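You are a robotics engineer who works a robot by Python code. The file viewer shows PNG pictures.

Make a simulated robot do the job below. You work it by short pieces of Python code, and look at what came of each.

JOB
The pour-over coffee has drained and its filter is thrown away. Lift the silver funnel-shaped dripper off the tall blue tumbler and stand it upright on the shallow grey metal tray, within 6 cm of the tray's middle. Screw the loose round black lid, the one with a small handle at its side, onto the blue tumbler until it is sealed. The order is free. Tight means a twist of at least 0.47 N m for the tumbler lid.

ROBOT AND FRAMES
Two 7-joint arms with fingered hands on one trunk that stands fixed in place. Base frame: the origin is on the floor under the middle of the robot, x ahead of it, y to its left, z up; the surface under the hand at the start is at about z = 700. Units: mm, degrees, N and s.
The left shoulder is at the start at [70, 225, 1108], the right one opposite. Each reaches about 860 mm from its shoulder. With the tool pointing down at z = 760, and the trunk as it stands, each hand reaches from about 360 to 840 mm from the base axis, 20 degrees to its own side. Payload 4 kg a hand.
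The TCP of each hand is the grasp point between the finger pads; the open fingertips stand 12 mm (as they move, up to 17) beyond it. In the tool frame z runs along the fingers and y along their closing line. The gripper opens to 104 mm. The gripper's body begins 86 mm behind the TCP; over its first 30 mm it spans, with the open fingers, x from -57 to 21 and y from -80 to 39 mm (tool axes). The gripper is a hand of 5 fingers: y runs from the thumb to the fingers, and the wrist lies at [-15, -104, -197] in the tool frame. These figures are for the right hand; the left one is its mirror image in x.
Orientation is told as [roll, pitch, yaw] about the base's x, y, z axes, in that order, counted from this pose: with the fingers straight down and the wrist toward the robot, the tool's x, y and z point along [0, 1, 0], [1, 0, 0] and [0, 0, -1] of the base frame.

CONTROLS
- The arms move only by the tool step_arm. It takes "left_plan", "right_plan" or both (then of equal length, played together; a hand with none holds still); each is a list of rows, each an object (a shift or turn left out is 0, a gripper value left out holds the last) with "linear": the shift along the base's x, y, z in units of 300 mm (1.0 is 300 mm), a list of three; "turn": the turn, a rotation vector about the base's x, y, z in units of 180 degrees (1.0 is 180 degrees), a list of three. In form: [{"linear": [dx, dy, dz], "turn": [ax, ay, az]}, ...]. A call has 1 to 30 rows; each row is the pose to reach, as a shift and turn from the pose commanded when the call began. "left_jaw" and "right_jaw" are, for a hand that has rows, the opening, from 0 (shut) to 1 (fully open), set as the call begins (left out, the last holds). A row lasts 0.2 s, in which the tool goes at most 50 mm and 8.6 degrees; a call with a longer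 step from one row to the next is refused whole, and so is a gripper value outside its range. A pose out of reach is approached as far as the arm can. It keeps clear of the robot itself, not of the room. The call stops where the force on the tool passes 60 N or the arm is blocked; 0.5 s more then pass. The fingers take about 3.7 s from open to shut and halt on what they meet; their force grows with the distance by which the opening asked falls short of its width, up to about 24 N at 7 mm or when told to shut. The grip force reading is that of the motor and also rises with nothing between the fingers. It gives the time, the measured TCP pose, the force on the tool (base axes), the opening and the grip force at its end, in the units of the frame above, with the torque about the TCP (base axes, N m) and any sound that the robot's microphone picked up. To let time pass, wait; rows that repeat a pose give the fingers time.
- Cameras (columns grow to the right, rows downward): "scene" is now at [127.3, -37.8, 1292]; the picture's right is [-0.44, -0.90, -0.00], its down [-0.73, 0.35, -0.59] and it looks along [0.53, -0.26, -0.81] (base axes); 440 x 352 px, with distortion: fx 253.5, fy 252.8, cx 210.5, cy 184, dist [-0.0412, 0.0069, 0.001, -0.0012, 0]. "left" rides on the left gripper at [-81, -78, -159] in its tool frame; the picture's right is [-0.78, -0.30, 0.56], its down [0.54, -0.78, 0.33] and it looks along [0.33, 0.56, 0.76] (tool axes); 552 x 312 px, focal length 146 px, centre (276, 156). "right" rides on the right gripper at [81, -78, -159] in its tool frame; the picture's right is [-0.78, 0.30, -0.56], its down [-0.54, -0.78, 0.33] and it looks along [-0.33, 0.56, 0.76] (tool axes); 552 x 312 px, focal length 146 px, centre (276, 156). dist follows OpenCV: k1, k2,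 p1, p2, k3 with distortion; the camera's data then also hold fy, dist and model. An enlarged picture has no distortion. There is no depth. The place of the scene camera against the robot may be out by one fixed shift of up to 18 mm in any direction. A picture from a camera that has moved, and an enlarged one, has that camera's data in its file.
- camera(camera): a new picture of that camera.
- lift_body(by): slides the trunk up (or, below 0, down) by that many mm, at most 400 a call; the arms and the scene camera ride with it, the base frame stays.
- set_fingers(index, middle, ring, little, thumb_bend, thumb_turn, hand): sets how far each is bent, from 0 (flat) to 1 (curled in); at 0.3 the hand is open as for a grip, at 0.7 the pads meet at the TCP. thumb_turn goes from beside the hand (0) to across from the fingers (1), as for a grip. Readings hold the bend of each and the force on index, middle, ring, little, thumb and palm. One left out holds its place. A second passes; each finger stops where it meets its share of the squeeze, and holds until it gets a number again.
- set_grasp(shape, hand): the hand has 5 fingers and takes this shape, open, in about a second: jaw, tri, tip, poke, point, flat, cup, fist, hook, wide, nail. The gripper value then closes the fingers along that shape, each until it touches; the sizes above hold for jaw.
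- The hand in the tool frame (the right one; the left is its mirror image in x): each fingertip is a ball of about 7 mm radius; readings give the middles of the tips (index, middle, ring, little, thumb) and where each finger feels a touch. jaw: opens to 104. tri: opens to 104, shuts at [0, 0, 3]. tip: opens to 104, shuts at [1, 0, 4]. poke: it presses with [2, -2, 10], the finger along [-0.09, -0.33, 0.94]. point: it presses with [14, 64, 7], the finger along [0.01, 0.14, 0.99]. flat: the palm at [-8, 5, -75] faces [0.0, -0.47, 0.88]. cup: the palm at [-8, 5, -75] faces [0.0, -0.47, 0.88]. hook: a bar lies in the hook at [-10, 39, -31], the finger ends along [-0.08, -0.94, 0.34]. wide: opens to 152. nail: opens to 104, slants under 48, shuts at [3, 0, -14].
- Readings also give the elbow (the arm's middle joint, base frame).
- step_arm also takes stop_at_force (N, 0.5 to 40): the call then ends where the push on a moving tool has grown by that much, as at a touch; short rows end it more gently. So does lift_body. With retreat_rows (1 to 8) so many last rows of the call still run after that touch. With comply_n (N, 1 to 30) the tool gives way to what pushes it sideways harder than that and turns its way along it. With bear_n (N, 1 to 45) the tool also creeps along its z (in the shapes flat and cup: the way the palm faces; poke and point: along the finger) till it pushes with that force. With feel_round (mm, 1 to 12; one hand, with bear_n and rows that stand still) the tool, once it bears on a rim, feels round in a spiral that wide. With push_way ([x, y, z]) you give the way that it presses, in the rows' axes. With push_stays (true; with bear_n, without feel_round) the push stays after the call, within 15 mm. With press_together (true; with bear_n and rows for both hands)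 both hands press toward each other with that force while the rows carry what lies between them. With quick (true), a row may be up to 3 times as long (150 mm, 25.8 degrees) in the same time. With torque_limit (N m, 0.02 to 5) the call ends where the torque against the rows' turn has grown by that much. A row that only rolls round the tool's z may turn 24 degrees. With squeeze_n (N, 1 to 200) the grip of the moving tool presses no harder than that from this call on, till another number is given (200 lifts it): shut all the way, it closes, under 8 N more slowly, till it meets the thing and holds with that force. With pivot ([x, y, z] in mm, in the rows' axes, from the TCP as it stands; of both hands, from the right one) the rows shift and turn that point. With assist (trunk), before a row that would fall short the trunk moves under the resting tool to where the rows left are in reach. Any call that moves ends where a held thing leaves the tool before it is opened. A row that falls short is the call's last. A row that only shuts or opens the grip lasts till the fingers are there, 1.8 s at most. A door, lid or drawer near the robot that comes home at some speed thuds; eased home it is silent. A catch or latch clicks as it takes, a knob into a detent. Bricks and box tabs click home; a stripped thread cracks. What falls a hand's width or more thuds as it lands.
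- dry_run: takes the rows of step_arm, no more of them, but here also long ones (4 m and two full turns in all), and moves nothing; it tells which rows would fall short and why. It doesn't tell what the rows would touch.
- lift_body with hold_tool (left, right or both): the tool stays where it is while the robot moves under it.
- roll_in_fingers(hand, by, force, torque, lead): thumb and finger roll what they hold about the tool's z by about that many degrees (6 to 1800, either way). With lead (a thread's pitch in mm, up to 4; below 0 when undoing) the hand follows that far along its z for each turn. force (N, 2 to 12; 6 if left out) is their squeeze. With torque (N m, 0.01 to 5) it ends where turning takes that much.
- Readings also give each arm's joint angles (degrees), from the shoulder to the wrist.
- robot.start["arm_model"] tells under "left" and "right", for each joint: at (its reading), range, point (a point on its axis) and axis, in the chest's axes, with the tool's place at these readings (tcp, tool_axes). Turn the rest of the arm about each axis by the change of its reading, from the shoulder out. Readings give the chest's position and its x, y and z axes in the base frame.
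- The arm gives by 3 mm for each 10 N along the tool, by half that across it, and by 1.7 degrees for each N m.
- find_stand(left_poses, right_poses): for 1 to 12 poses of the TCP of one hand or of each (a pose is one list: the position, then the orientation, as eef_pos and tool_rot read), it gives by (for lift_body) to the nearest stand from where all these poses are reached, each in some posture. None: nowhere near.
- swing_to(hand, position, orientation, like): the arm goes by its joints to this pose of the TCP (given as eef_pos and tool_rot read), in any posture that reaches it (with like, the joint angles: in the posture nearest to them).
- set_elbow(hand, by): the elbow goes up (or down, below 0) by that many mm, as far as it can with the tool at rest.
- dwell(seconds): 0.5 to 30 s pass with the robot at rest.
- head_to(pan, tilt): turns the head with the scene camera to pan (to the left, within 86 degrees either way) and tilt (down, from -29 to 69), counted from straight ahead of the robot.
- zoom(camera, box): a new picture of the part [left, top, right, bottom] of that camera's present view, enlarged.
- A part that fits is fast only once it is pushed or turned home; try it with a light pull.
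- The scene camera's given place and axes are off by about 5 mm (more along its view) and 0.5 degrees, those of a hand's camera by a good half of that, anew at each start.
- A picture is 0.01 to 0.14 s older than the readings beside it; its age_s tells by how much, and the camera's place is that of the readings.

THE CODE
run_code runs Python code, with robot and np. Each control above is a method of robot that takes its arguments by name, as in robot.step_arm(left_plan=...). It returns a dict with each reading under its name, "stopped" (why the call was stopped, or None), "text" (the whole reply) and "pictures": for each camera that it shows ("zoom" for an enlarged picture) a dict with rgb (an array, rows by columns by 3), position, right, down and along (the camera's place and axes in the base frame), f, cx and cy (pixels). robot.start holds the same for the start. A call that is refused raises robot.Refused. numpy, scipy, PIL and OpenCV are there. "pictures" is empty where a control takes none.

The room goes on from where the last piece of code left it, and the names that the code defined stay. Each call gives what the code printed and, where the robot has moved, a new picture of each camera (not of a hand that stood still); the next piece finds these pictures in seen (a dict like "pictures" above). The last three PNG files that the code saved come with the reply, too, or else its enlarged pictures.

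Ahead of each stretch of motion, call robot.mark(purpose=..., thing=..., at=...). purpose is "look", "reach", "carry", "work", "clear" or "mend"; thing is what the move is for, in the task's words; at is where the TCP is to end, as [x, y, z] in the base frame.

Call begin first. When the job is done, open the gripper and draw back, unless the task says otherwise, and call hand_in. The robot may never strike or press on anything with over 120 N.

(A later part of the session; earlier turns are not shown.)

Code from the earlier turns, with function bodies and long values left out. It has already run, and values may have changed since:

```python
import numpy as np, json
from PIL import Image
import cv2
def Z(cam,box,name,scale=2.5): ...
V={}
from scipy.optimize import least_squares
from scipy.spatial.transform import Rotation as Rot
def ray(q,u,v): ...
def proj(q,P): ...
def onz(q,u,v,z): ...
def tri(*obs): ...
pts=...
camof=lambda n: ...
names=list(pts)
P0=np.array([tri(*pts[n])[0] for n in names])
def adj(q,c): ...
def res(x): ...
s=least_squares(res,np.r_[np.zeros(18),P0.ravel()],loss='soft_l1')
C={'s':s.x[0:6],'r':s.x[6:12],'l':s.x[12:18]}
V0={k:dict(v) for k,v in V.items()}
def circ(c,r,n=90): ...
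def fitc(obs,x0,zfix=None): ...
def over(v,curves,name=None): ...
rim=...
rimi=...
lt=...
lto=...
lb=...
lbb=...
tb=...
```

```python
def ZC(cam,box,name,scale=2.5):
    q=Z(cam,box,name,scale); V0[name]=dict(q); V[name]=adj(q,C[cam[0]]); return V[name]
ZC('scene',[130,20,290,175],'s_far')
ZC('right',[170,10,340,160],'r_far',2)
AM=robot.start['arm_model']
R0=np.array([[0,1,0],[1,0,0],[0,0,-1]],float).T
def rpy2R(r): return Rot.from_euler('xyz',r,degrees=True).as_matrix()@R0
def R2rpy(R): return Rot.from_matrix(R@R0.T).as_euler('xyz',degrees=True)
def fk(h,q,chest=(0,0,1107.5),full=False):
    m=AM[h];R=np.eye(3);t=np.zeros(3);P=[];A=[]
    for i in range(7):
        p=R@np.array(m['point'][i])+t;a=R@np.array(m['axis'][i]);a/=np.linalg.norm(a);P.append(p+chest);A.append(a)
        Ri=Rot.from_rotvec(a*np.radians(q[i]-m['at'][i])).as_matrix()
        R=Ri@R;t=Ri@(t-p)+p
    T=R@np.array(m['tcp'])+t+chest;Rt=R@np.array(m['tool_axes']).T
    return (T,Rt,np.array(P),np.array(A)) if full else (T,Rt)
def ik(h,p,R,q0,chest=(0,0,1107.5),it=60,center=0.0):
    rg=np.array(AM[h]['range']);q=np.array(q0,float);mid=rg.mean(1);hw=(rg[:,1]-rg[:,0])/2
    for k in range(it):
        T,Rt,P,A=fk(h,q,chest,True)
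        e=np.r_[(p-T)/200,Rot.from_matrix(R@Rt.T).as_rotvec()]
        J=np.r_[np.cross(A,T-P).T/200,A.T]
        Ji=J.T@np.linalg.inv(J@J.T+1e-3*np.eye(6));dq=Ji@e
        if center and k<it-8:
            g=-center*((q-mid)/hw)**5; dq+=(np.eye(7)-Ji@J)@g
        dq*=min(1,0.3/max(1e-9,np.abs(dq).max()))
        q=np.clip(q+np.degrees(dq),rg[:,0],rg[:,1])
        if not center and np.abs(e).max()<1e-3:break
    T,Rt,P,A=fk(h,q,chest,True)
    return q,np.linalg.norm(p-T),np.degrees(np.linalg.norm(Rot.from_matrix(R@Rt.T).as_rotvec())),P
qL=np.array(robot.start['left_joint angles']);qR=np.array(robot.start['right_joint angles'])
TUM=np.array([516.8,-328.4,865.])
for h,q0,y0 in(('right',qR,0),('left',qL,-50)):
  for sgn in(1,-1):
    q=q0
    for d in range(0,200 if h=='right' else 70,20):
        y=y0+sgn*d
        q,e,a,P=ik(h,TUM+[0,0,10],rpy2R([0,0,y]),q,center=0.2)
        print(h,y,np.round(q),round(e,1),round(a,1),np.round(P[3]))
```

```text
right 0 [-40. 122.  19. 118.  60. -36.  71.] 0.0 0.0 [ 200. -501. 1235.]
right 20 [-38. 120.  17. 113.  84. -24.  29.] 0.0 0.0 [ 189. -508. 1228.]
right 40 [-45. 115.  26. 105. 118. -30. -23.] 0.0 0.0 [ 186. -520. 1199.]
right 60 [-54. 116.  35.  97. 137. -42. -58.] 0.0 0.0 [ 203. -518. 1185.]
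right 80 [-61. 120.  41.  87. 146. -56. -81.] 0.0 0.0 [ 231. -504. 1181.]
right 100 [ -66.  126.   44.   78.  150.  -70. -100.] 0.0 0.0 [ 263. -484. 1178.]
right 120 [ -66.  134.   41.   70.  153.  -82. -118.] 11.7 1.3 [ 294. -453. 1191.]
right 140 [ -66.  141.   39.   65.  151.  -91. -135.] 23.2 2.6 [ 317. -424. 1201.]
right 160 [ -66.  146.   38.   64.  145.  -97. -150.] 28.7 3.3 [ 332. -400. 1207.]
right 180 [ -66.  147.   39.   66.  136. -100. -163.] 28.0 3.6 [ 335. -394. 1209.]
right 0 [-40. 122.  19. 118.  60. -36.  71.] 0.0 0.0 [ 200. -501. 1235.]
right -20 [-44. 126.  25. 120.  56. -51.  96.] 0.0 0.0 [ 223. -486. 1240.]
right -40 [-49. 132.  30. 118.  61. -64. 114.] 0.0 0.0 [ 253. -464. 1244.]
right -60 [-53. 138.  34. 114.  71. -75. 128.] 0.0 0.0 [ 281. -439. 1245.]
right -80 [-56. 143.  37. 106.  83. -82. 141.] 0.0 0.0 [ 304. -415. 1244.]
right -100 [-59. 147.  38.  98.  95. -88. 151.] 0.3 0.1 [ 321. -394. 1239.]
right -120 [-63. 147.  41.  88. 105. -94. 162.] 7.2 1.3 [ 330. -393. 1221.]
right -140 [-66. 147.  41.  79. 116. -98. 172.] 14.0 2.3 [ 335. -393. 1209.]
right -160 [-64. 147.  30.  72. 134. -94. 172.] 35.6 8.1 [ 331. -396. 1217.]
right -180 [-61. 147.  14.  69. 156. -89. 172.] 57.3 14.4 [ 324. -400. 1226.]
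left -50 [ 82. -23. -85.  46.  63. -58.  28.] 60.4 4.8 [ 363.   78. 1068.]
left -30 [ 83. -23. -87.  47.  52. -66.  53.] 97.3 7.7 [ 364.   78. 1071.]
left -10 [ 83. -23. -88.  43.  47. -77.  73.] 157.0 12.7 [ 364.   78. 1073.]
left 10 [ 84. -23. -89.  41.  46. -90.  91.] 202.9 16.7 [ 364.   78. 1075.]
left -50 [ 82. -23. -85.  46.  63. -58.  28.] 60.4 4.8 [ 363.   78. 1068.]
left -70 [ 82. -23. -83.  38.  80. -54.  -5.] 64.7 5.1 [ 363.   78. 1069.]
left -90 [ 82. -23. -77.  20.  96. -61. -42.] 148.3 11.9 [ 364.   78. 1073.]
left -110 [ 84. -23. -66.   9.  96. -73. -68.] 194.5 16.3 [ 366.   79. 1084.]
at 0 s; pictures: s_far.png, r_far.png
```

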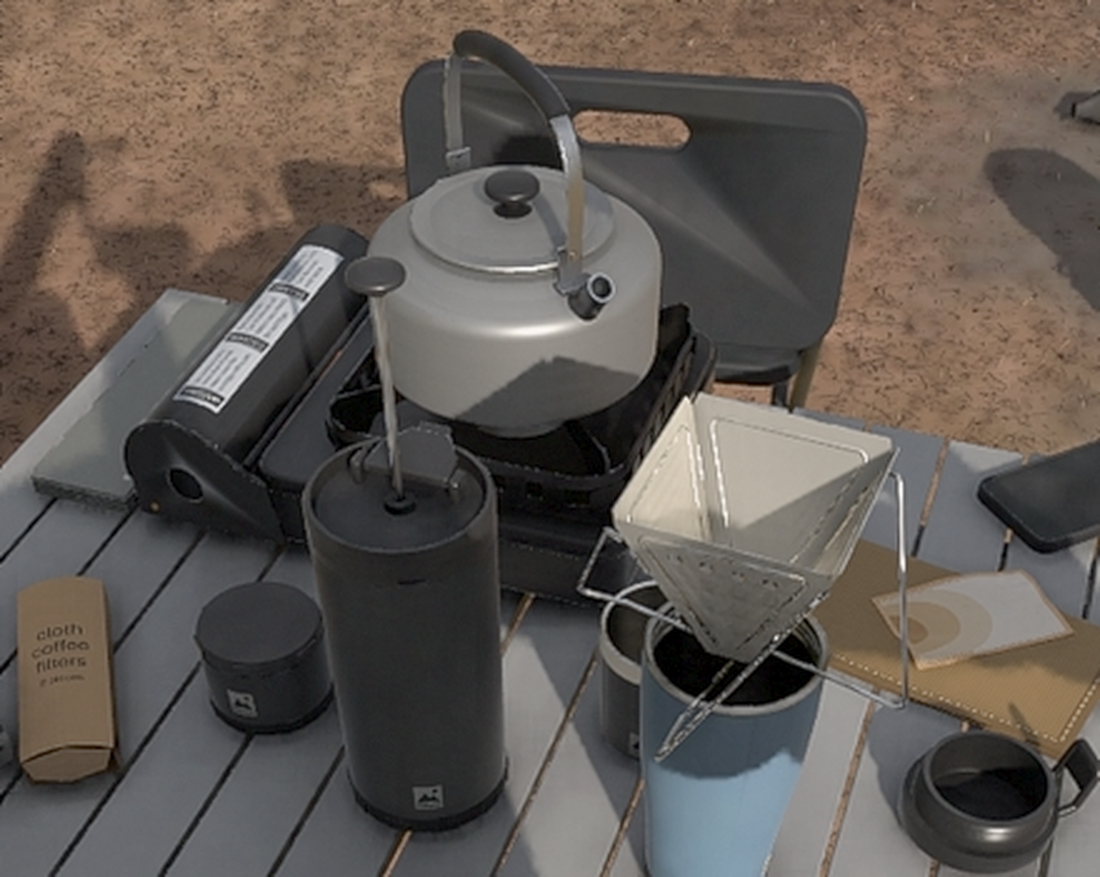

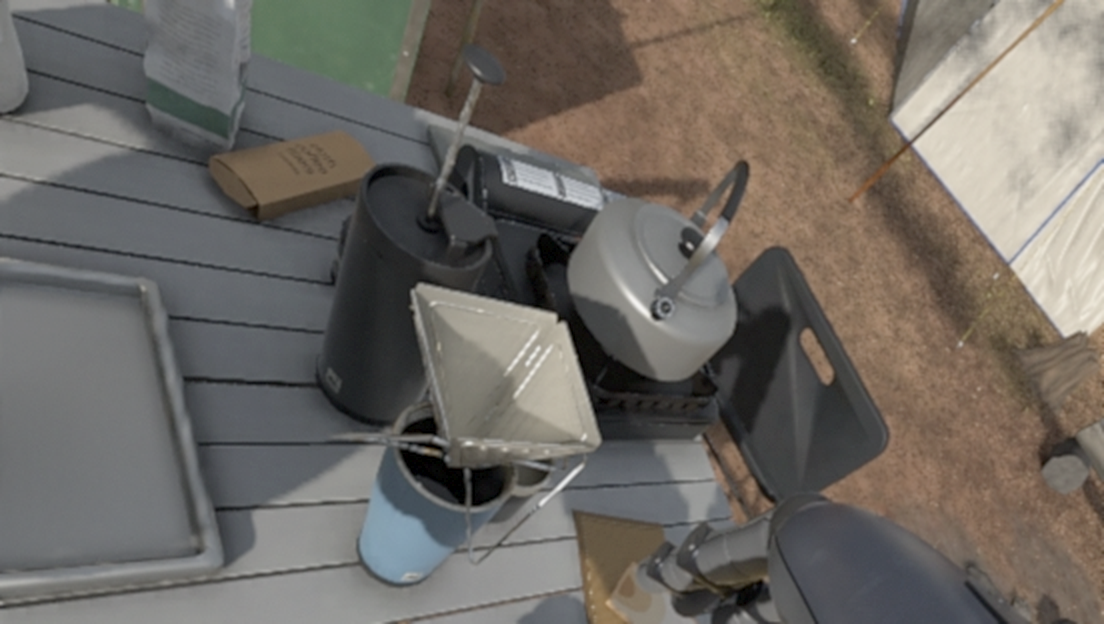

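```python
print('plunger knob',tri(('s_far',375,273),('r_far',483,65),('l_drip',365,58)))
print('press lid centre',tri(('s_far',399,500),('r_far',430,220),('l_drip',331,182)))
print('kettle spout',tri(('s_far',600,288),('r_far',663,308)))
print('kettle knob',tri(('s_far',512,185),('r_far',692,238)))
print('press top',fitc({'s_far':[(303,505),(340,548),(410,555),(480,520),(497,485),(340,455)],'l_drip':[(209,185),(250,250),(340,276),(440,245),(475,180),(420,108),(260,113)],'r_far':[(358,195),(385,250),(450,280),(400,164)]},[615,-210,910,48]))
print('cup top',fitc({'s_drip':[(138,610),(160,555),(250,500),(160,680),(225,718)],'l_drip':[(532,165),(570,103),(670,80),(760,110),(787,160),(740,212),(650,230),(570,207)],'r_drip':[(664,365),(650,392),(615,406)]},[600,-340,775,38]))
def ikopt(h,p,R,q0,chest=(0,0,1107.5),marg=2):
    rg=np.array(AM[h]['range'])+[marg,-marg];q0=np.clip(q0,rg[:,0]+.1,rg[:,1]-.1)
    def f(q):
        T,Rt=fk(h,q,chest); return np.r_[p-T,200*Rot.from_matrix(R@Rt.T).as_rotvec(),0.01*(q-q0)]
    def J(q):
        T,Rt,P,A=fk(h,q,chest,True); return np.r_[-np.cross(A,T-P).T*np.pi/180,-200*A.T*np.pi/180,0.01*np.eye(7)]
    s=least_squares(f,q0,J,bounds=(rg[:,0],rg[:,1]),max_nfev=60)
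    T,Rt,P,A=fk(h,s.x,chest,True)
    return s.x,np.linalg.norm(s.fun[:3]),np.degrees(np.linalg.norm(s.fun[3:6])/200),P
for beta in(0,15,25,35,45):
  for y in(-60,-45,-30,-15,0):
    R=rpy2R([-beta,0,y])
    q,e,a,P=ikopt('left',TUM+[0,0,10],R,np.array([82,-20,-85,46,63,-58,28.]))
    print(beta,y,np.round(q),round(e,1),round(a,1),np.round(P[3]),np.round(P[5]))
print(robot.find_stand(left_poses=[[517,-328,875,0,0,-60]])['text'])
print(robot.find_stand(left_poses=[[517,-328,875,-25,0,-25]])['text'])
```

```text
plunger knob (array([ 654.7, -221.9,  999.6]), [0.5, 0.8, 1.2])
press lid centre (array([ 655. , -222.3,  889.4]), [1.3, 1.2, 0.6])
kettle spout (array([ 788.6, -398.9,  882.2]), [0.3, 0.3])
kettle knob (array([ 878.3, -386.9,  903.6]), [0.6, 0.6])
press top (array([ 654.73, -222.81,  889.63,   46.04]), np.float64(6.285075148935839))
cup top (array([ 627.7 , -361.31,  775.85,   39.27]), np.float64(1.9309675519371865))
0 -60 [ 84. -21. -90.  54.  72. -49.  20.] 13.8 3.7 [ 369.   88. 1076.] [ 469. -206. 1066.]
0 -45 [ 83. -21. -90.  58.  60. -55.  42.] 16.7 4.5 [ 369.   88. 1073.] [ 447. -212. 1065.]
0 -30 [ 83. -21. -90.  61.  51. -61.  61.] 23.4 6.6 [ 368.   88. 1070.] [ 428. -216. 1063.]
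0 -15 [ 82. -21. -90.  64.  46. -68.  76.] 32.8 9.5 [ 368.   88. 1068.] [ 415. -219. 1062.]
0 0 [ 82. -21. -90.  66.  44. -75.  90.] 43.8 13.1 [ 368.   88. 1068.] [ 407. -220. 1062.]
15 -60 [ 83. -21. -90.  45.  94. -46.   8.] 10.8 2.9 [ 369.   88. 1073.] [ 510. -188. 1057.]
15 -45 [ 83. -21. -90.  50.  77. -48.  35.] 5.3 1.4 [ 369.   88. 1073.] [ 485. -199. 1059.]
15 -30 [ 83. -21. -90.  56.  61. -53.  60.] 5.6 1.4 [ 368.   88. 1070.] [ 457. -209. 1059.]
15 -15 [ 82. -21. -90.  61.  50. -61.  81.] 11.6 3.1 [ 368.   88. 1065.] [ 430. -216. 1056.]
15 0 [ 81. -21. -90.  64.  43. -69.  97.] 21.6 6.1 [ 367.   88. 1061.] [ 411. -219. 1054.]
25 -60 [ 82. -21. -90.  40. 108. -46.  -0.] 11.2 3.0 [ 368.   88. 1067.] [ 534. -173. 1044.]
25 -45 [ 79. -21. -84.  45.  84. -47.  26.] 0.0 0.0 [ 366.   88. 1053.] [ 511. -186. 1047.]
25 -30 [ 75. -19. -79.  56.  58. -52.  55.] 0.0 0.0 [ 365.   98. 1031.] [ 475. -192. 1047.]
25 -15 [ 73. -20. -80.  60.  42. -60.  78.] 0.0 0.0 [ 360.   91. 1024.] [ 441. -208. 1047.]
25 0 [ 80. -21. -90.  64.  41. -65. 103.] 6.6 1.8 [ 366.   88. 1053.] [ 412. -219. 1044.]
35 -60 [ 80. -21. -90.  35. 121. -47.  -7.] 13.1 3.6 [ 367.   88. 1057.] [ 554. -158. 1026.]
35 -45 [ 71. -21. -69.  43.  80. -50.  18.] 0.0 0.0 [ 357.   91. 1014.] [ 532. -166. 1028.]
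35 -30 [ 70. -16. -76.  58.  61. -46.  53.] 0.0 0.0 [ 366.  117. 1007.] [ 489. -168. 1028.]
35 -15 [ 66. -16. -74.  65.  38. -55.  78.] 0.0 0.0 [357. 114. 988.] [ 448. -180. 1028.]
35 0 [ 65. -19. -75.  68.  23. -65.  98.] 0.0 0.0 [347.  97. 981.] [ 412. -203. 1028.]
45 -60 [ 78. -21. -90.  31. 133. -49. -13.] 16.3 4.6 [ 364.   88. 1046.] [ 568. -143. 1004.]
45 -45 [ 67. -21. -62.  39.  87. -50.  11.] 0.0 0.0 [351.  91. 997.] [ 549. -148. 1004.]
45 -30 [ 66. -13. -72.  58.  66. -41.  48.] 0.0 0.0 [361. 130. 983.] [ 501. -146. 1004.]
45 -15 [ 59. -14. -68.  68.  35. -49.  77.] 0.0 0.0 [344. 129. 950.] [ 455. -156. 1004.]
45 0 [ 54. -17. -68.  73.  14. -59.  97.] 0.0 0.0 [327. 112. 933.] [ 412. -178. 1004.]
by: None
by: None
at 0 s; pictures: scene
```

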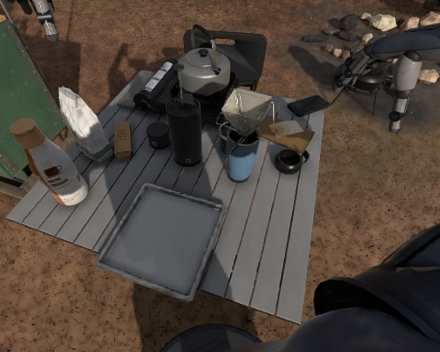

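```python
import time
t=time.time()
for beta,z in((25,875),(35,875),(45,875),(60,875),(60,810),(75,810),(90,810)):
    print(beta,z,[(y,robot.find_stand(left_poses=[[517,-328,z,-beta,0,y]]).get('by')) for y in(-45,-30,-15,0,15,30)])
print(time.time()-t)
ST=dict(robot.start)
def row(p0,Ra,p,Rb):
    return {'linear':((np.array(p,float)-p0)/300).tolist(),'turn':(Rot.from_matrix(Rb@Ra.T).as_rotvec()/np.pi).tolist()}
p0=np.array(ST['left_eef_pos']);Ra=rpy2R(ST['left_tool_rot'])
r=robot.dry_run(left_plan=[row(p0,Ra,[480,-150,950],rpy2R([-45,0,-20])),row(p0,Ra,[517,-328,875],rpy2R([-45,0,-20])),row(p0,Ra,[517,-328,810],rpy2R([-80,0,5]))])
print(r)
```

```text
25 875 [(-45, None), (-30, None), (-15, None), (0, None), (15, None), (30, None)]
35 875 [(-45, -100.0), (-30, 0.0), (-15, -200.0), (0, -200.0), (15, None), (30, None)]
45 875 [(-45, -100.0), (-30, -100.0), (-15, -100.0), (0, -200.0), (15, -200.0), (30, None)]
60 875 [(-45, None), (-30, -100.0), (-15, -100.0), (0, -100.0), (15, -200.0), (30, None)]
60 810 [(-45, None), (-30, -200.0), (-15, -200.0), (0, -200.0), (15, -300.0), (30, None)]
75 810 [(-45, None), (-30, -200.0), (-15, -200.0), (0, -200.0), (15, -200.0), (30, -400.0)]
90 810 [(-45, None), (-30, -300.0), (-15, -300.0), (0, -200.0), (15, -200.0), (30, -200.0)]
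4.777641773223877
{'stopped': None, 'text': 'every row is in reach\nleft fingertips at the last pose, as now bent (base frame): [[575.0, -327.0, 815.0], [576.0, -325.0, 798.0], [576.0, -318.0, 782.0], [571.0, -297.0, 771.0], [458.0, -335.0, 809.0]]', 'every row is in reach': '', 'left fingertips at the last pose, as now bent (base frame)': [[575.0, -327.0, 815.0], [576.0, -325.0, 798.0], [576.0, -318.0, 782.0], [571.0, -297.0, 771.0], [458.0, -335.0, 809.0]], 'pictures': {}}
at 0 s; pictures: scene
```

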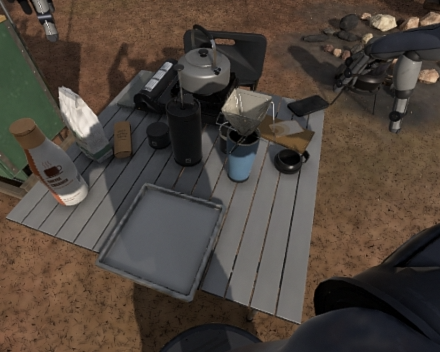

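```python
E={0:[('s_drip',168,328),('s_drip',345,55),('r_drip',427,45),('r_drip',668,100),('l_drip',888,350),('l_drip',948,95)],
   1:[('s_drip',190,352),('s_drip',682,483),('r_drip',415,57),('r_drip',484,315),('l_drip',905,368),('l_drip',1100,407)],
   2:[('s_drip',722,470),('s_drip',857,180),('r_drip',497,319),('r_drip',745,325)],
   3:[('s_drip',382,47),('s_drip',836,157),('r_drip',686,114),('r_drip',749,325),('l_drip',992,63),('l_drip',1100,67)]}
def fsq(x):
    r=[]
    for k,L in E.items():
        a=np.radians(x[4]+90*k);n=np.array([np.cos(a),np.sin(a)])
        for v,u,w in L: r.append((onz(v,u,w,x[2])[:2]-x[:2])@n-x[3])
    return r
s2=least_squares(fsq,[518,-329,952,44,42]);print(s2.x,np.round(s2.fun,1))
from scipy.interpolate import PchipInterpolator
from scipy.spatial.transform import Slerp
def upd(r):
    for k,v in r.items():
        if k not in('pictures',): ST[k]=v
    return r
CMD={h:(np.array(ST[h+'_eef_pos'],float),rpy2R(ST[h+'_tool_rot'])) for h in('left','right')}
def dense(start,wps,blend=40):
    # polyline with rounded corners; orientation slerped along it
    P=[start[0]]+[np.array(w[0],float) for w in wps];Rs=[start[1]]+[(w[1] if np.ndim(w[1])==2 else rpy2R(w[1])) for w in wps]
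    d=[max(np.linalg.norm(P[i+1]-P[i]),np.degrees(np.linalg.norm(Rot.from_matrix(Rs[i+1]@Rs[i].T).as_rotvec()))*50/8.6,1e-3) for i in range(len(P)-1)]
    S=np.r_[0,np.cumsum(d)];s=np.linspace(0,S[-1],max(50,int(S[-1])))
    p=np.stack([np.interp(s,S,np.array(P)[:,k]) for k in range(3)],1)
    Q=Slerp(S,Rot.from_matrix(Rs))(s).as_quat()
    for i in range(1,len(Q)):
        if Q[i]@Q[i-1]<0:Q[i]*=-1
    if len(wps)>1 and blend>0:
        w=max(1,min(int(blend/(s[1]-s[0])),len(s)//2-1));k=np.hanning(2*w+1);k/=k.sum()
        sm=lambda X:np.stack([np.convolve(np.pad(X[:,j],w,mode='reflect',reflect_type='odd'),k,'valid') for j in range(X.shape[1])],1)
        p=sm(p);Q=sm(Q)
    return s,p,Q
def prof(n):
    t=(np.arange(n)+0.5);a=min(3.0,n/2)
    v=np.minimum(1,np.minimum(t/a,(n-t)/a)+0.1);return np.cumsum(v)/v.sum()
def plan(W,v=38,blend=40,n=None,start=None):
    start=start or CMD
    D={h:dense(start[h],w,blend) for h,w in W.items()}
    L=max(d[0][-1] for d in D.values())
    if n is None:
        n=1
        while np.diff(np.r_[0,prof(n)]).max()*L>v:n+=1
    out={}
    for h,(s,p,Q) in D.items():
        u=prof(n)*s[-1]
        pp=np.stack([np.interp(u,s,p[:,k]) for k in range(3)],1);qq=np.stack([np.interp(u,s,Q[:,k]) for k in range(4)],1)
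        out[h]=list(zip(pp,Rot.from_quat(qq).as_matrix()))
    return out
def rows(h,poses): return [row(CMD[h][0],CMD[h][1],p,R) for p,R in poses]
def show(r,hs):
    print('t',r.get('clock'),'stopped:',r['stopped'])
    skip=('clock','stopped','text','pictures','chest axes','trunk travel left (down, up)','head pan, tilt')
    for k,v in r.items():
        if k in skip: continue
        if k.startswith(('left_','right_')) and not k.startswith(tuple(hs)): continue
        print(' ',k,v)
def run(PL,hold=0,quiet=False,**kw):
    args={h+'_plan':rows(h,list(p)+[p[-1]]*hold) for h,p in PL.items()}
    r=upd(robot.step_arm(**args,**kw))
    for h,p in PL.items():
        m=(np.array(r[h+'_eef_pos'],float),rpy2R(r[h+'_tool_rot']))
        CMD[h]=p[-1] if (r['stopped'] is None and not any(k in kw for k in('bear_n','comply_n')) and np.linalg.norm(m[0]-p[-1][0])<6) else m
    if not quiet: show(r,list(PL))
    return r
def go(v=38,blend=40,n=None,hold=0,left=None,right=None,**kw):
    W={h:w for h,w in(('left',left),('right',right)) if w is not None}
    return run(plan(W,v,blend,n),hold,**kw)
def dry(**W):
    return robot.dry_run(**{h+'_plan':rows(h,[(np.array(p,float),R if np.ndim(R)==2 else rpy2R(R)) for p,R in w]) for h,w in W.items()})['text']
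print(dry(right=[([518,-329,990],[0,0,42]),([518,-329,934],[0,0,42]),([518,-329,970],[0,0,42]),([430,-150,960],[0,0,42]),([424,-50,772],[0,0,42]),([424,-50,850],[0,0,42]),([400,-350,930],[0,0,10]),([486,-489,830],[0,0,0]),([486,-489,724],[0,0,0])]))
```

```text
[ 517.52 -328.35  956.06   46.67   41.1 ] [ 0.7 -0.5 -0.2 -0.9 -0.4 -0.6  0.3  0.7  0.5 -0.5  0.4  0.7 -0.3  0.5  1.  -3.1 -0.  -0.7  1.2  0.1  0.5  0.8]
right hand would fall short: row 5, 6 (row 5: joint 1, 2 at its end (1 is at the shoulder); short by 44.0 mm and 0.0 degrees; another posture of the arm reaches the last pose; with assist the robot looks for a place from which the rows are in reach)
right fingertips at the last pose, as now bent (base frame): [[542.0, -482.0, 721.0], [543.0, -499.0, 720.0], [543.0, -516.0, 724.0], [541.0, -531.0, 743.0], [425.0, -488.0, 722.0]]
at 0 s; pictures: scene
```

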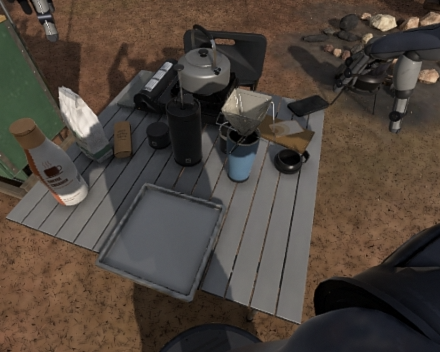

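```python
def ikfix(h,p,R,q0,j,val,chest=(0,0,1107.5)):
    rg=np.array(AM[h]['range'])+[-60,60];q0=np.array(q0,float);q0[j]=val
    e=np.zeros(7);e[j]=1
    def f(q):
        T,Rt=fk(h,q,chest); return np.r_[p-T,200*Rot.from_matrix(R@Rt.T).as_rotvec(),q[j]-val]
    def J(q):
        T,Rt,P,A=fk(h,q,chest,True); return np.r_[-np.cross(A,T-P).T*np.pi/180,-200*A.T*np.pi/180,e[None]]
    s=least_squares(f,q0,J,method='lm',max_nfev=60)
    T,Rt,P,A=fk(h,s.x,chest,True)
    return s.x,np.linalg.norm(s.fun),P
for nm,p,o in(('drip',[518,-329,990],[0,0,41]),('drip',[518,-329,938],[0,0,41]),('tray',[424,-60,775],[0,0,41]),('lid',[486,-489,724],[0,0,0]),('tum',[517,-328,875],[0,0,90]),('tum',[517,-328,875],[0,0,0]),('tum',[517,-328,875],[0,0,-80])):
    q=np.array([20,50,50,100,90,-70,20.-o[2]]);print(nm,p,o)
    for j1 in(40,25,10,-5,-20,-35):
        q2,e,P=ikfix('right',np.array(p,float),rpy2R(o),q,0,j1)
        if e<1: q=q2;print('   ',np.round(q),np.round(P[3]))
```

```text
drip [518, -329, 990] [0, 0, 41]
    [-21. 139.  -0. 103. 170. -32. -57.] [ 176. -443. 1332.]
    [ -35.  181.  -36.  103.  251.  -59. -115.] [ 273. -229. 1369.]
drip [518, -329, 938] [0, 0, 41]
    [  40.   19.   18.  105.   43. -123.  -34.] [ 284. -337.  882.]
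    [-35. 116.  25. 105. 123. -38. -25.] [ 171. -518. 1221.]
tray [424, -60, 775] [0, 0, 41]
    [  40.   32.  120.  248.   37. -292. -156.] [ 235. -416.  895.]
    [  25.   21.  140.  248.   30. -282. -173.] [ 184. -354.  826.]
    [  10.  -13.  171.  248.    8. -268. -210.] [ 106. -155.  787.]
lid [486, -489, 724] [0, 0, 0]
    [ 40.  -5.  69.  96.  -5. -92. -69.] [ 288. -214.  859.]
    [ 25.   4.  52.  96.  12. -91. -51.] [ 220. -261.  815.]
    [ 10.  19.  34.  96.  30. -83. -29.] [ 140. -345.  808.]
    [ -5.  52.   9.  96.  52. -58.  -1.] [  72. -485.  904.]
tum [517, -328, 875] [0, 0, 90]
tum [517, -328, 875] [0, 0, 0]
    [  40.  -17.   38.  118.  -16. -109.  -44.] [ 287. -140.  873.]
    [  25.   15.   13.  118.   18. -108.   -4.] [ 222. -317.  829.]
tum [517, -328, 875] [0, 0, -80]
    [  40.   27.  -24.  106.   -1. -135.   84.] [ 275. -370.  892.]
at 0 s; pictures: none, as the robot has not moved
```

```python
rng=np.random.default_rng(0)
def sols(h,p,R,n=60,chest=(0,0,1107.5)):
    rg=np.array(AM[h]['range']);out=[]
    for i in range(n):
        q,e,a,P=ikopt(h,np.array(p,float),R,rng.uniform(rg[:,0],rg[:,1]),chest,marg=0.5)
        if e<0.5 and a<0.3 and all(np.abs(q-o[0]).max()>18 for o in out): out.append((q,P[3]))
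    return sorted(out,key=lambda o:(o[0][5]>0,o[1][2]))
t=time.time()
for nm,p,o in(('drip',[518,-329,980],[0,0,41]),('tray',[424,-60,775],[0,0,41]),('lid',[486,-489,724],[0,0,0]),('tum',[517,-328,875],[0,0,90]),('tum',[517,-328,875],[0,0,0]),('tum',[517,-328,875],[0,0,-80])):
    print(nm,p,o)
    for q,el in sols('right',p,rpy2R(o)):
        if q[5]<0: print('   ',np.round(q),np.round(el))
print(time.time()-t)
```

```text
drip [518, -329, 980] [0, 0, 41]
    [  43.   34.    6.  104.   62. -114.  -20.] [ 270. -413.  923.]
    [ 45.  56. -14. 104.  81. -93. -13.] [ 218. -495.  988.]
    [ 84.  75. -71. 104. 100. -67. -13.] [ 176. -538. 1104.]
    [-65. 105.  73. 104. 107. -59. -15.] [ 168. -538. 1147.]
    [ 132.   72. -128.  104.  112.  -54.  -17.] [ 165. -534. 1176.]
    [-39. 111.  40. 104. 117. -50. -19.] [ 163. -529. 1198.]
    [-25. 122.  17. 104. 135. -39. -31.] [ 165. -501. 1263.]
    [ 126.  -18.  121.  104.  -87.  -84. -120.] [ 335. -141. 1287.]
    [ 145.    1.  146.  104. -110.  -56. -116.] [ 272. -241. 1369.]
tray [424, -60, 775] [0, 0, 41]
    [  3. -14. -10. 126.   7. -99. -31.] [ 104. -142.  789.]
    [ 10.  12. -25. 126.  22. -92.  -4.] [ 147. -283.  791.]
    [ 23.  29. -42. 126.  31. -82.  16.] [ 197. -373.  841.]
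    [ 39.  40. -61. 126.  36. -72.  31.] [ 244. -423.  908.]
    [  79.   43. -107.  126.   37.  -53.   60.] [ 318. -437. 1055.]
    [ 106.   29. -138.  126.   25.  -38.   93.] [ 357. -375. 1175.]
lid [486, -489, 724] [0, 0, 0]
    [ 21.   7.  47.  96.  16. -90. -45.] [ 198. -280.  808.]
    [  4.  28.  26.  96.  38. -77. -20.] [ 110. -390.  824.]
    [ 46.  -7.  75.  96. -10. -92. -75.] [ 310. -204.  881.]
    [ -6.  61.   1.  96.  57. -50.   6.] [  72. -513.  946.]
    [ 62.  -9.  93.  96. -25. -86. -92.] [ 361. -196.  953.]
    [  3.  77. -25.  96.  62. -35.  20.] [  93. -545. 1028.]
    [ 48.  84. -77.  96.  62. -26.  29.] [ 115. -551. 1073.]
    [  74.   83. -107.   96.   62.  -24.   32.] [ 123. -550. 1087.]
    [ 108.   80. -146.   96.   59.  -18.   41.] [ 142. -547. 1114.]
    [-57. 110.  10.  96.  40. -10.  70.] [ 177. -534. 1153.]
    [ 108.   20.  146.   96.  -59.  -46. -138.] [ 366. -347. 1189.]
    [ -63.  146.  -22.   96.  -62.  -32. -151.] [ 321. -413. 1212.]
tum [517, -328, 875] [0, 0, 90]
    [  42.   38.   -8.   82.   81. -113.  -69.] [ 258. -428.  926.]
    [ 73.  63. -71.  82. 117. -81. -74.] [ 231. -510. 1064.]
    [ 85.  64. -89.  82. 124. -76. -77.] [ 233. -512. 1094.]
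    [-64. 123.  44.  82. 148. -64. -91.] [ 247. -495. 1178.]
tum [517, -328, 875] [0, 0, 0]
    [  31.   -1.   24.  118.    2. -112.  -23.] [ 253. -225.  833.]
    [  23.   30.    4.  118.   31. -102.   11.] [ 198. -392.  853.]
    [  45.  -22.   44.  118.  -23. -107.  -51.] [ 299. -112.  899.]
    [ 24.  50. -11. 118.  44. -89.  28.] [ 176. -476.  921.]
    [ 35.  65. -30. 118.  52. -76.  39.] [ 169. -519.  995.]
    [ 62.  74. -64. 118.  56. -65.  48.] [ 170. -537. 1064.]
    [ 82.  75. -87. 118.  58. -61.  51.] [ 172. -539. 1094.]
    [-65. 107.  55. 118.  60. -52.  57.] [ 179. -535. 1145.]
    [ 124.   70. -136.  118.   60.  -49.   60.] [ 183. -530. 1165.]
    [-47. 115.  31. 118.  60. -43.  65.] [ 189. -520. 1196.]
    [ 131.  -13.  146.  118.  -60.  -41. -117.] [ 324. -162. 1309.]
    [-34. 145.  -0. 118.  40. -16. 108.] [ 238. -415. 1319.]
tum [517, -328, 875] [0, 0, -80]
    [  38.  -22.   20.  106.  -68. -103.   34.] [ 275. -105.  878.]
    [  87.   51.  -93.  106.   60. -112.  131.] [ 291. -470. 1096.]
    [-65. 136.  51. 106.  76. -92. 139.] [ 300. -444. 1199.]
    [ 120.   41. -137.  106.   80.  -87.  140.] [ 302. -429. 1223.]
    [-54. 146.  32. 106.  86. -77. 141.] [ 306. -398. 1261.]
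4.579881429672241
at 0 s; pictures: none, as the robot has not moved
```

```python
DR=np.array([517.5,-328.4,956.]);yawD=41.1
qt,e,a,P=ikopt('right',DR+[0,0,40],rpy2R([0,0,yawD]),np.array([50,60,-22,104,84,-88,-13.]));print(qt,e,a,P[3])
for u in np.linspace(0,1,11):
    T,Rt=fk('right',qR+(qt-qR)*u);tips=T+np.array([[5,80,-10],[-28,80,-10],[0,-80,-10]])@Rt.T
    print(round(u,1),T,R2rpy(Rt),tips[:,2])
W=[([480,-345,1020],[0,0,35]),(DR+[0,0,40],[0,0,yawD]),(DR+[0,0,-18],[0,0,yawD]),(DR+[0,0,20],[0,0,yawD]),([445,-150,960],[0,0,yawD]),([424,-55,850],[0,0,yawD]),([424,-55,775],[0,0,yawD])]
PL=plan({'right':W},n=30,blend=5)
print(robot.dry_run(right_plan=rows('right',PL['right']))['text'])
```

```text
[ 51.21  60.37 -21.44 103.12  85.27 -89.47 -11.13] 5.7651442357015066e-05 2.738128157016879e-05 [ 213.66 -508.06 1016.13]
0.0 [ 320.44 -421.34 1056.2 ] [-0.09  0.    0.04] [1066.19 1066.24 1066.21]
0.1 [ 339.15 -416.4  1049.75] [1.84 0.11 4.38] [1059.75 1058.69 1059.89]
0.2 [ 358.66 -410.03 1043.29] [ 3.42 -0.03  8.75] [1053.61 1051.64 1053.23]
0.3 [ 378.76 -402.23 1036.9 ] [ 4.6  -0.33 13.11] [1047.73 1045.09 1046.41]
0.4 [ 399.21 -393.09 1030.64] [ 5.33 -0.71 17.44] [1042.05 1038.99 1039.62]
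0.5 [ 419.77 -382.82 1024.53] [ 5.6  -1.07 21.71] [1036.47 1033.25 1032.99]
0.6 [ 440.22 -371.71 1018.57] [ 5.39 -1.34 25.9 ] [1030.86 1027.77 1026.66]
0.7 [ 460.34 -360.17 1012.75] [ 4.71 -1.43 29.96] [1025.12 1022.41 1020.71]
0.8 [ 479.99 -348.7  1007.03] [ 3.56 -1.28 33.88] [1019.11 1017.06 1015.23]
0.9 [ 499.05 -337.88 1001.44] [ 1.99 -0.82 37.61] [1012.75 1011.6  1010.29]
1.0 [ 517.5 -328.4  996. ] [-0.  -0.  41.1] [1006. 1006. 1006.]
right hand would fall short: row 27, 28, 29, 30 (row 27: joint 1, 2 at its end (1 is at the shoulder); short by 13.0 mm and 0.0 degrees; another posture of the arm reaches the last pose; with assist the robot looks for a place from which the rows are in reach)
right fingertips at the last pose, as now bent (base frame): [[462.0, -12.0, 772.0], [474.0, -24.0, 771.0], [485.0, -37.0, 775.0], [493.0, -49.0, 794.0], [378.0, -93.0, 773.0]]
at 0 s; pictures: scene
```

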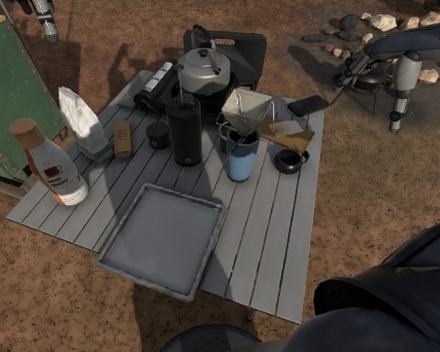

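```python
robot.mark(purpose='reach',thing='silver funnel-shaped dripper',at=[517.5,-328.4,940])
r=upd(robot.set_grasp(shape='wide',hand='right'));show(r,['right'])
r=upd(robot.swing_to(hand='right',position=(DR+[-2.6,3,32]).tolist(),orientation=[0,0,yawD],like=qt.tolist()));show(r,['right'])
CMD['right']=(DR+[-2.6,3,32],rpy2R([0,0,yawD]))
ZC('right',[170,100,380,290],'r_d2',2)
ZC('scene',[200,50,310,150],'s_d2')
```

```text
t 0.9 stopped: None
  right_eef_pos [322.7, -422.3, 1056.0]
  right_tool_rot [0.1, 0.1, 0.0]
  right_contact_force [-0.6, 0.2, -0.1]
  right_moment [0.02, -0.01, -0.02]
  right_gripper_width 147.4
  right_gripper_force 0.1
  right_shape wide
  right_bend [0.15, 0.18, 0.16, 0.03, 0.0, 1.0]
  right_finger forces [0.0, 0.0, 0.0, 0.1, 0.0, 0.0]
  right_fingertips [[6.0, 81.7, -13.7], [-11.1, 80.0, -10.8], [-27.9, 79.6, -13.1], [-45.0, 75.1, -33.7], [-1.1, -83.0, -14.5]]
  right_joint angles [-9.7, 68.7, 62.9, 132.4, 88.5, -110.1, 24.4]
  right_elbow [61.3, -538.2, 1002.9]
  chest position [-0.2, 0.0, 1106.0]
t 3.9 stopped: None
  right_eef_pos [515.2, -325.1, 987.9]
  right_tool_rot [0.3, 0.1, 41.1]
  right_contact_force [0.8, 0.0, -0.1]
  right_moment [0.01, -0.02, 0.04]
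  right_gripper_width 151.6
  right_gripper_force 0.1
  right_shape wide
  right_bend [0.14, 0.16, 0.13, 0.0, 0.0, 1.0]
  right_finger forces [0.1, 0.0, 0.0, 0.0, 0.1, 0.0]
  right_fingertips [[5.9, 82.2, -14.1], [-11.0, 83.5, -12.8], [-28.0, 83.2, -16.8], [-44.3, 75.5, -35.8], [0.0, -83.7, -15.2]]
  right_joint angles [49.6, 60.9, -21.5, 104.2, 85.4, -88.1, -10.7]
  right_elbow [211.0, -509.4, 1015.5]
  chest position [-0.2, -0.1, 1106.5]
at 4 s; pictures: scene, right, r_d2.png, s_d2.png
```

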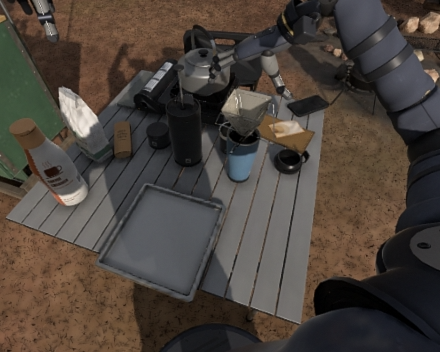

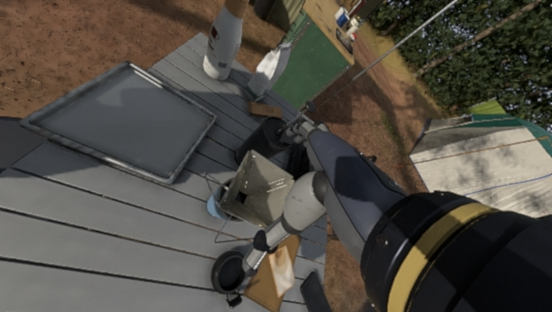

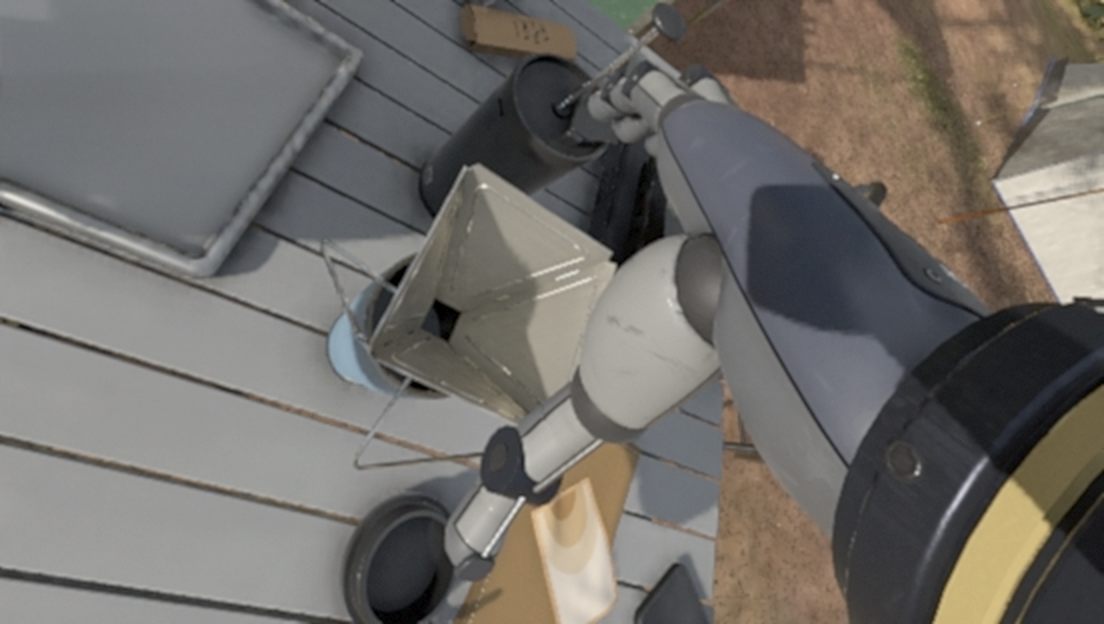

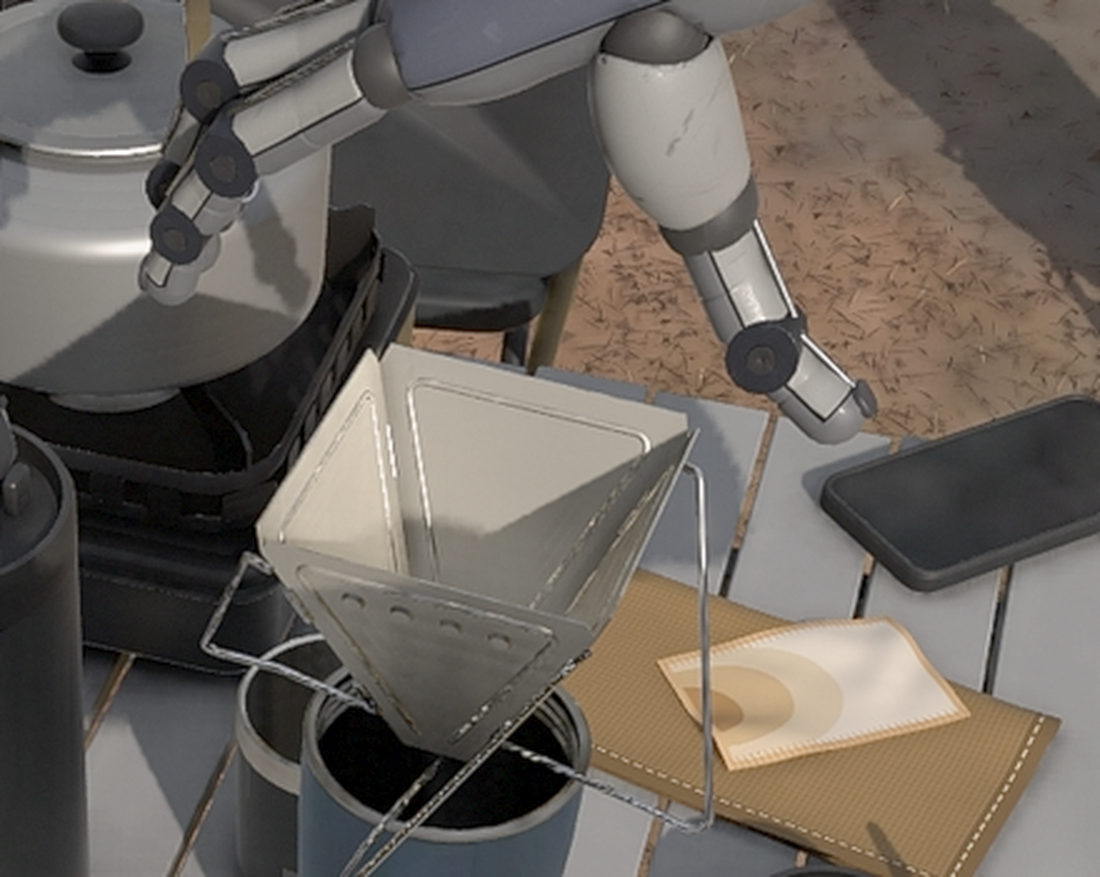

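```python
def camR(q): return np.array([q['right'],q['down'],q['along']],float).T
CC={k:np.r_[camR(V0[n]).T@C[k][:3],camR(V0[n]).T@C[k][3:]] for k,n in(('s','s_drip'),('r','r_drip'),('l','l_drip'))}
def adjc(q,c): R=camR(q); return adj(q,np.r_[R@c[:3],R@c[3:]])
def ZC(cam,box,name,scale=None):
    q=Z(cam,box,name,scale or(2.5 if cam=='scene' else 2)); V0[name]=dict(q); V[name]=adjc(q,CC[cam[0]]); return V[name]
def reV():
    for k in V0: V[k]=adjc(V0[k],CC[k[0]])
reV()
def pose(h): return np.array(ST[h+'_eef_pos'],float),rpy2R(ST[h+'_tool_rot'])
def tips(h): p,R=pose(h); return p+np.array(ST[h+'_fingertips'])@R.T
def sq(c,hw,yaw): 
    a=np.radians(yaw+45+90*np.arange(5)); return np.c_[c[0]+hw*2**.5*np.cos(a),c[1]+hw*2**.5*np.sin(a),np.full(5,c[2])]
tp1=tips('right')
cur=[sq(DR,46.7,yawD),circ(TUM,42.3),circ([485.7,-488.5,731.3],35.8),tp1[0],tp1[4],tp1[1]]
ZC('right',[200,245,262,312],'r_lid2')
over('r_lid2',[circ([485.7,-488.5,731.3],35.8),circ([486.4,-489.1,711.5],43)])
over('s_d2',cur);over('r_d2',cur)
```

```text
at 4 s; pictures: o_r_lid2.png, o_s_d2.png, o_r_d2.png
```

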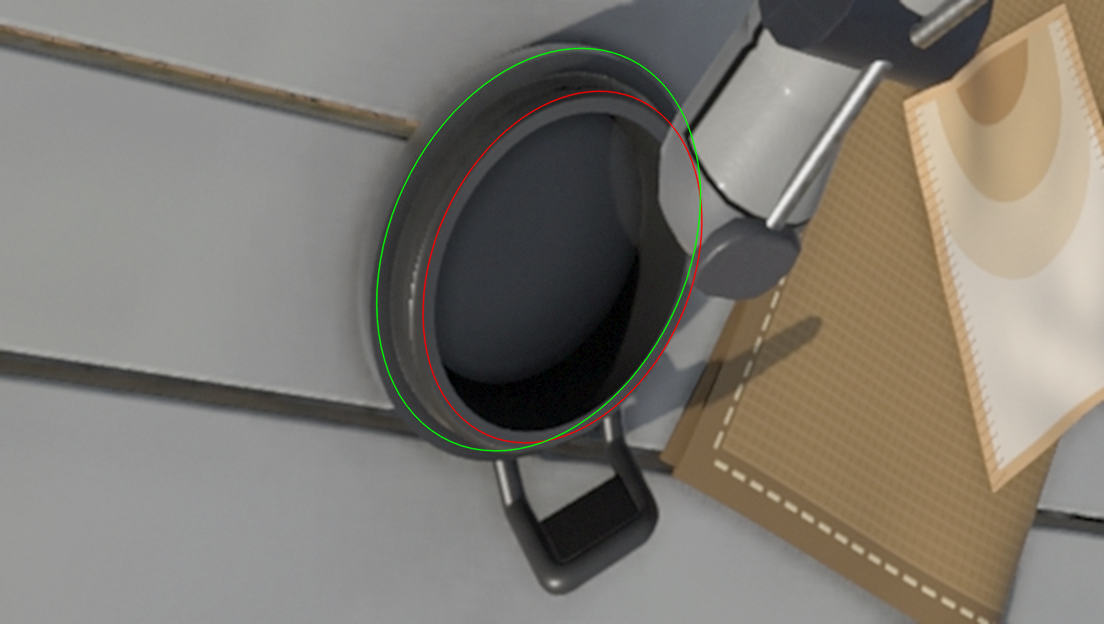

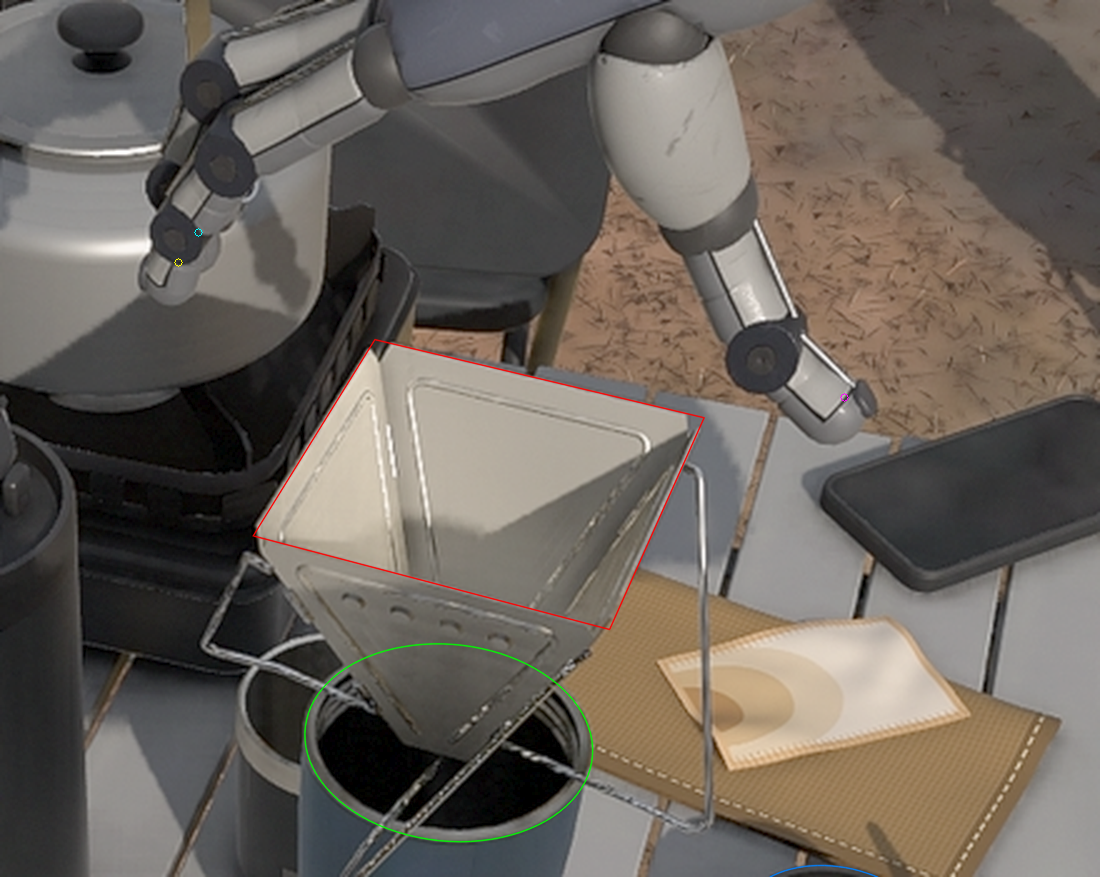

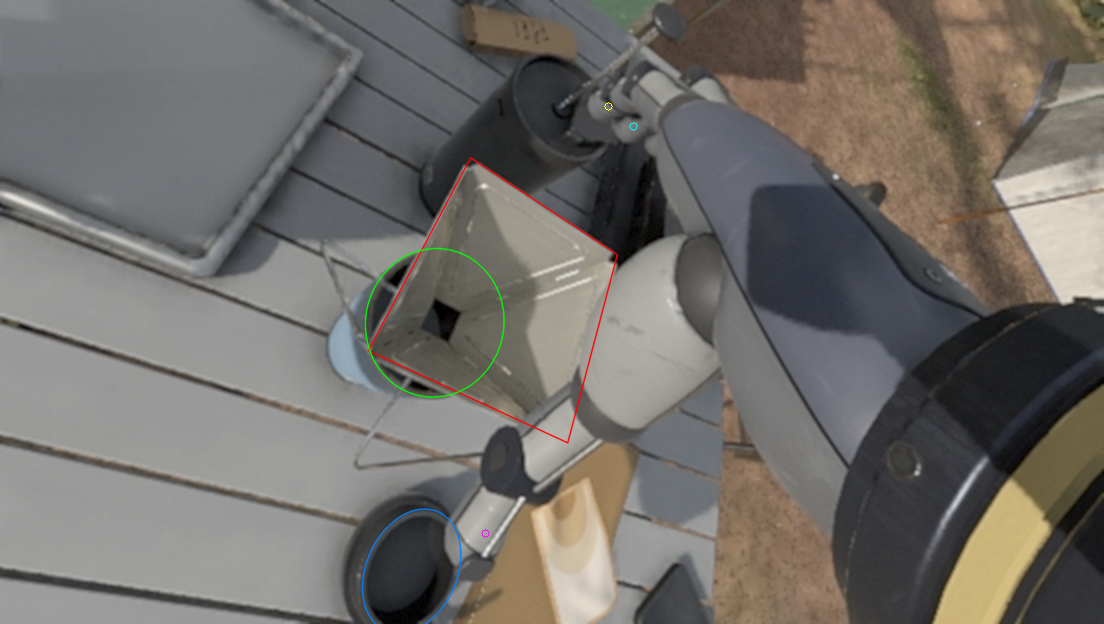

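```python
G=DR+[-2.6,3,-15]
r=go(right=[(G,[0,0,yawD])],v=16,right_jaw=0.76,quiet=True);print(r['stopped'],r['right_contact_force'],r['right_gripper_width'])
r=go(right=[(G,[0,0,yawD])],n=1,hold=0,right_jaw=0.0,squeeze_n=10)
ZC('scene',[200,60,310,160],'s_d3')
ZC('right',[170,100,380,290],'r_d3')
```

```text
None [0.1, -0.3, -0.4] 116.0
t 7.7 stopped: None
  right_eef_pos [515.1, -325.4, 943.5]
  right_tool_rot [0.3, 0.1, 41.1]
  right_contact_force [-0.9, 1.1, 4.6]
  right_mean force [0.11, -0.05, 1.04]
  right_moment [0.0, 0.14, 0.0]
  right_gripper_width 96.8
  right_gripper_force 9.9
  right_shape wide
  right_bend [0.29, 0.41, 0.4, 0.28, 0.22, 0.97]
  right_finger forces [9.0, 7.4, 1.3, 0.0, 15.6, 0.0]
  right_fingertips [[6.6, 60.3, 2.0], [-11.5, 43.7, 4.0], [-27.9, 46.7, 1.0], [-43.0, 59.2, -21.5], [-0.2, -61.1, 1.0]]
  right_touch [[7.2, 47.9, -15.2], [-11.2, 39.5, 3.2], [-27.3, 47.1, -15.8], None, [0.8, -50.9, -13.8]]
  right_joint angles [42.0, 62.1, -21.1, 105.5, 83.6, -81.9, -12.6]
  right_elbow [192.3, -513.6, 1000.5]
  right joints allow a turn about the tool's z of [180.0, -160.0]
  chest position [0.6, 0.9, 1109.1]
at 8 s; pictures: scene, right, s_d3.png, r_d3.png
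```

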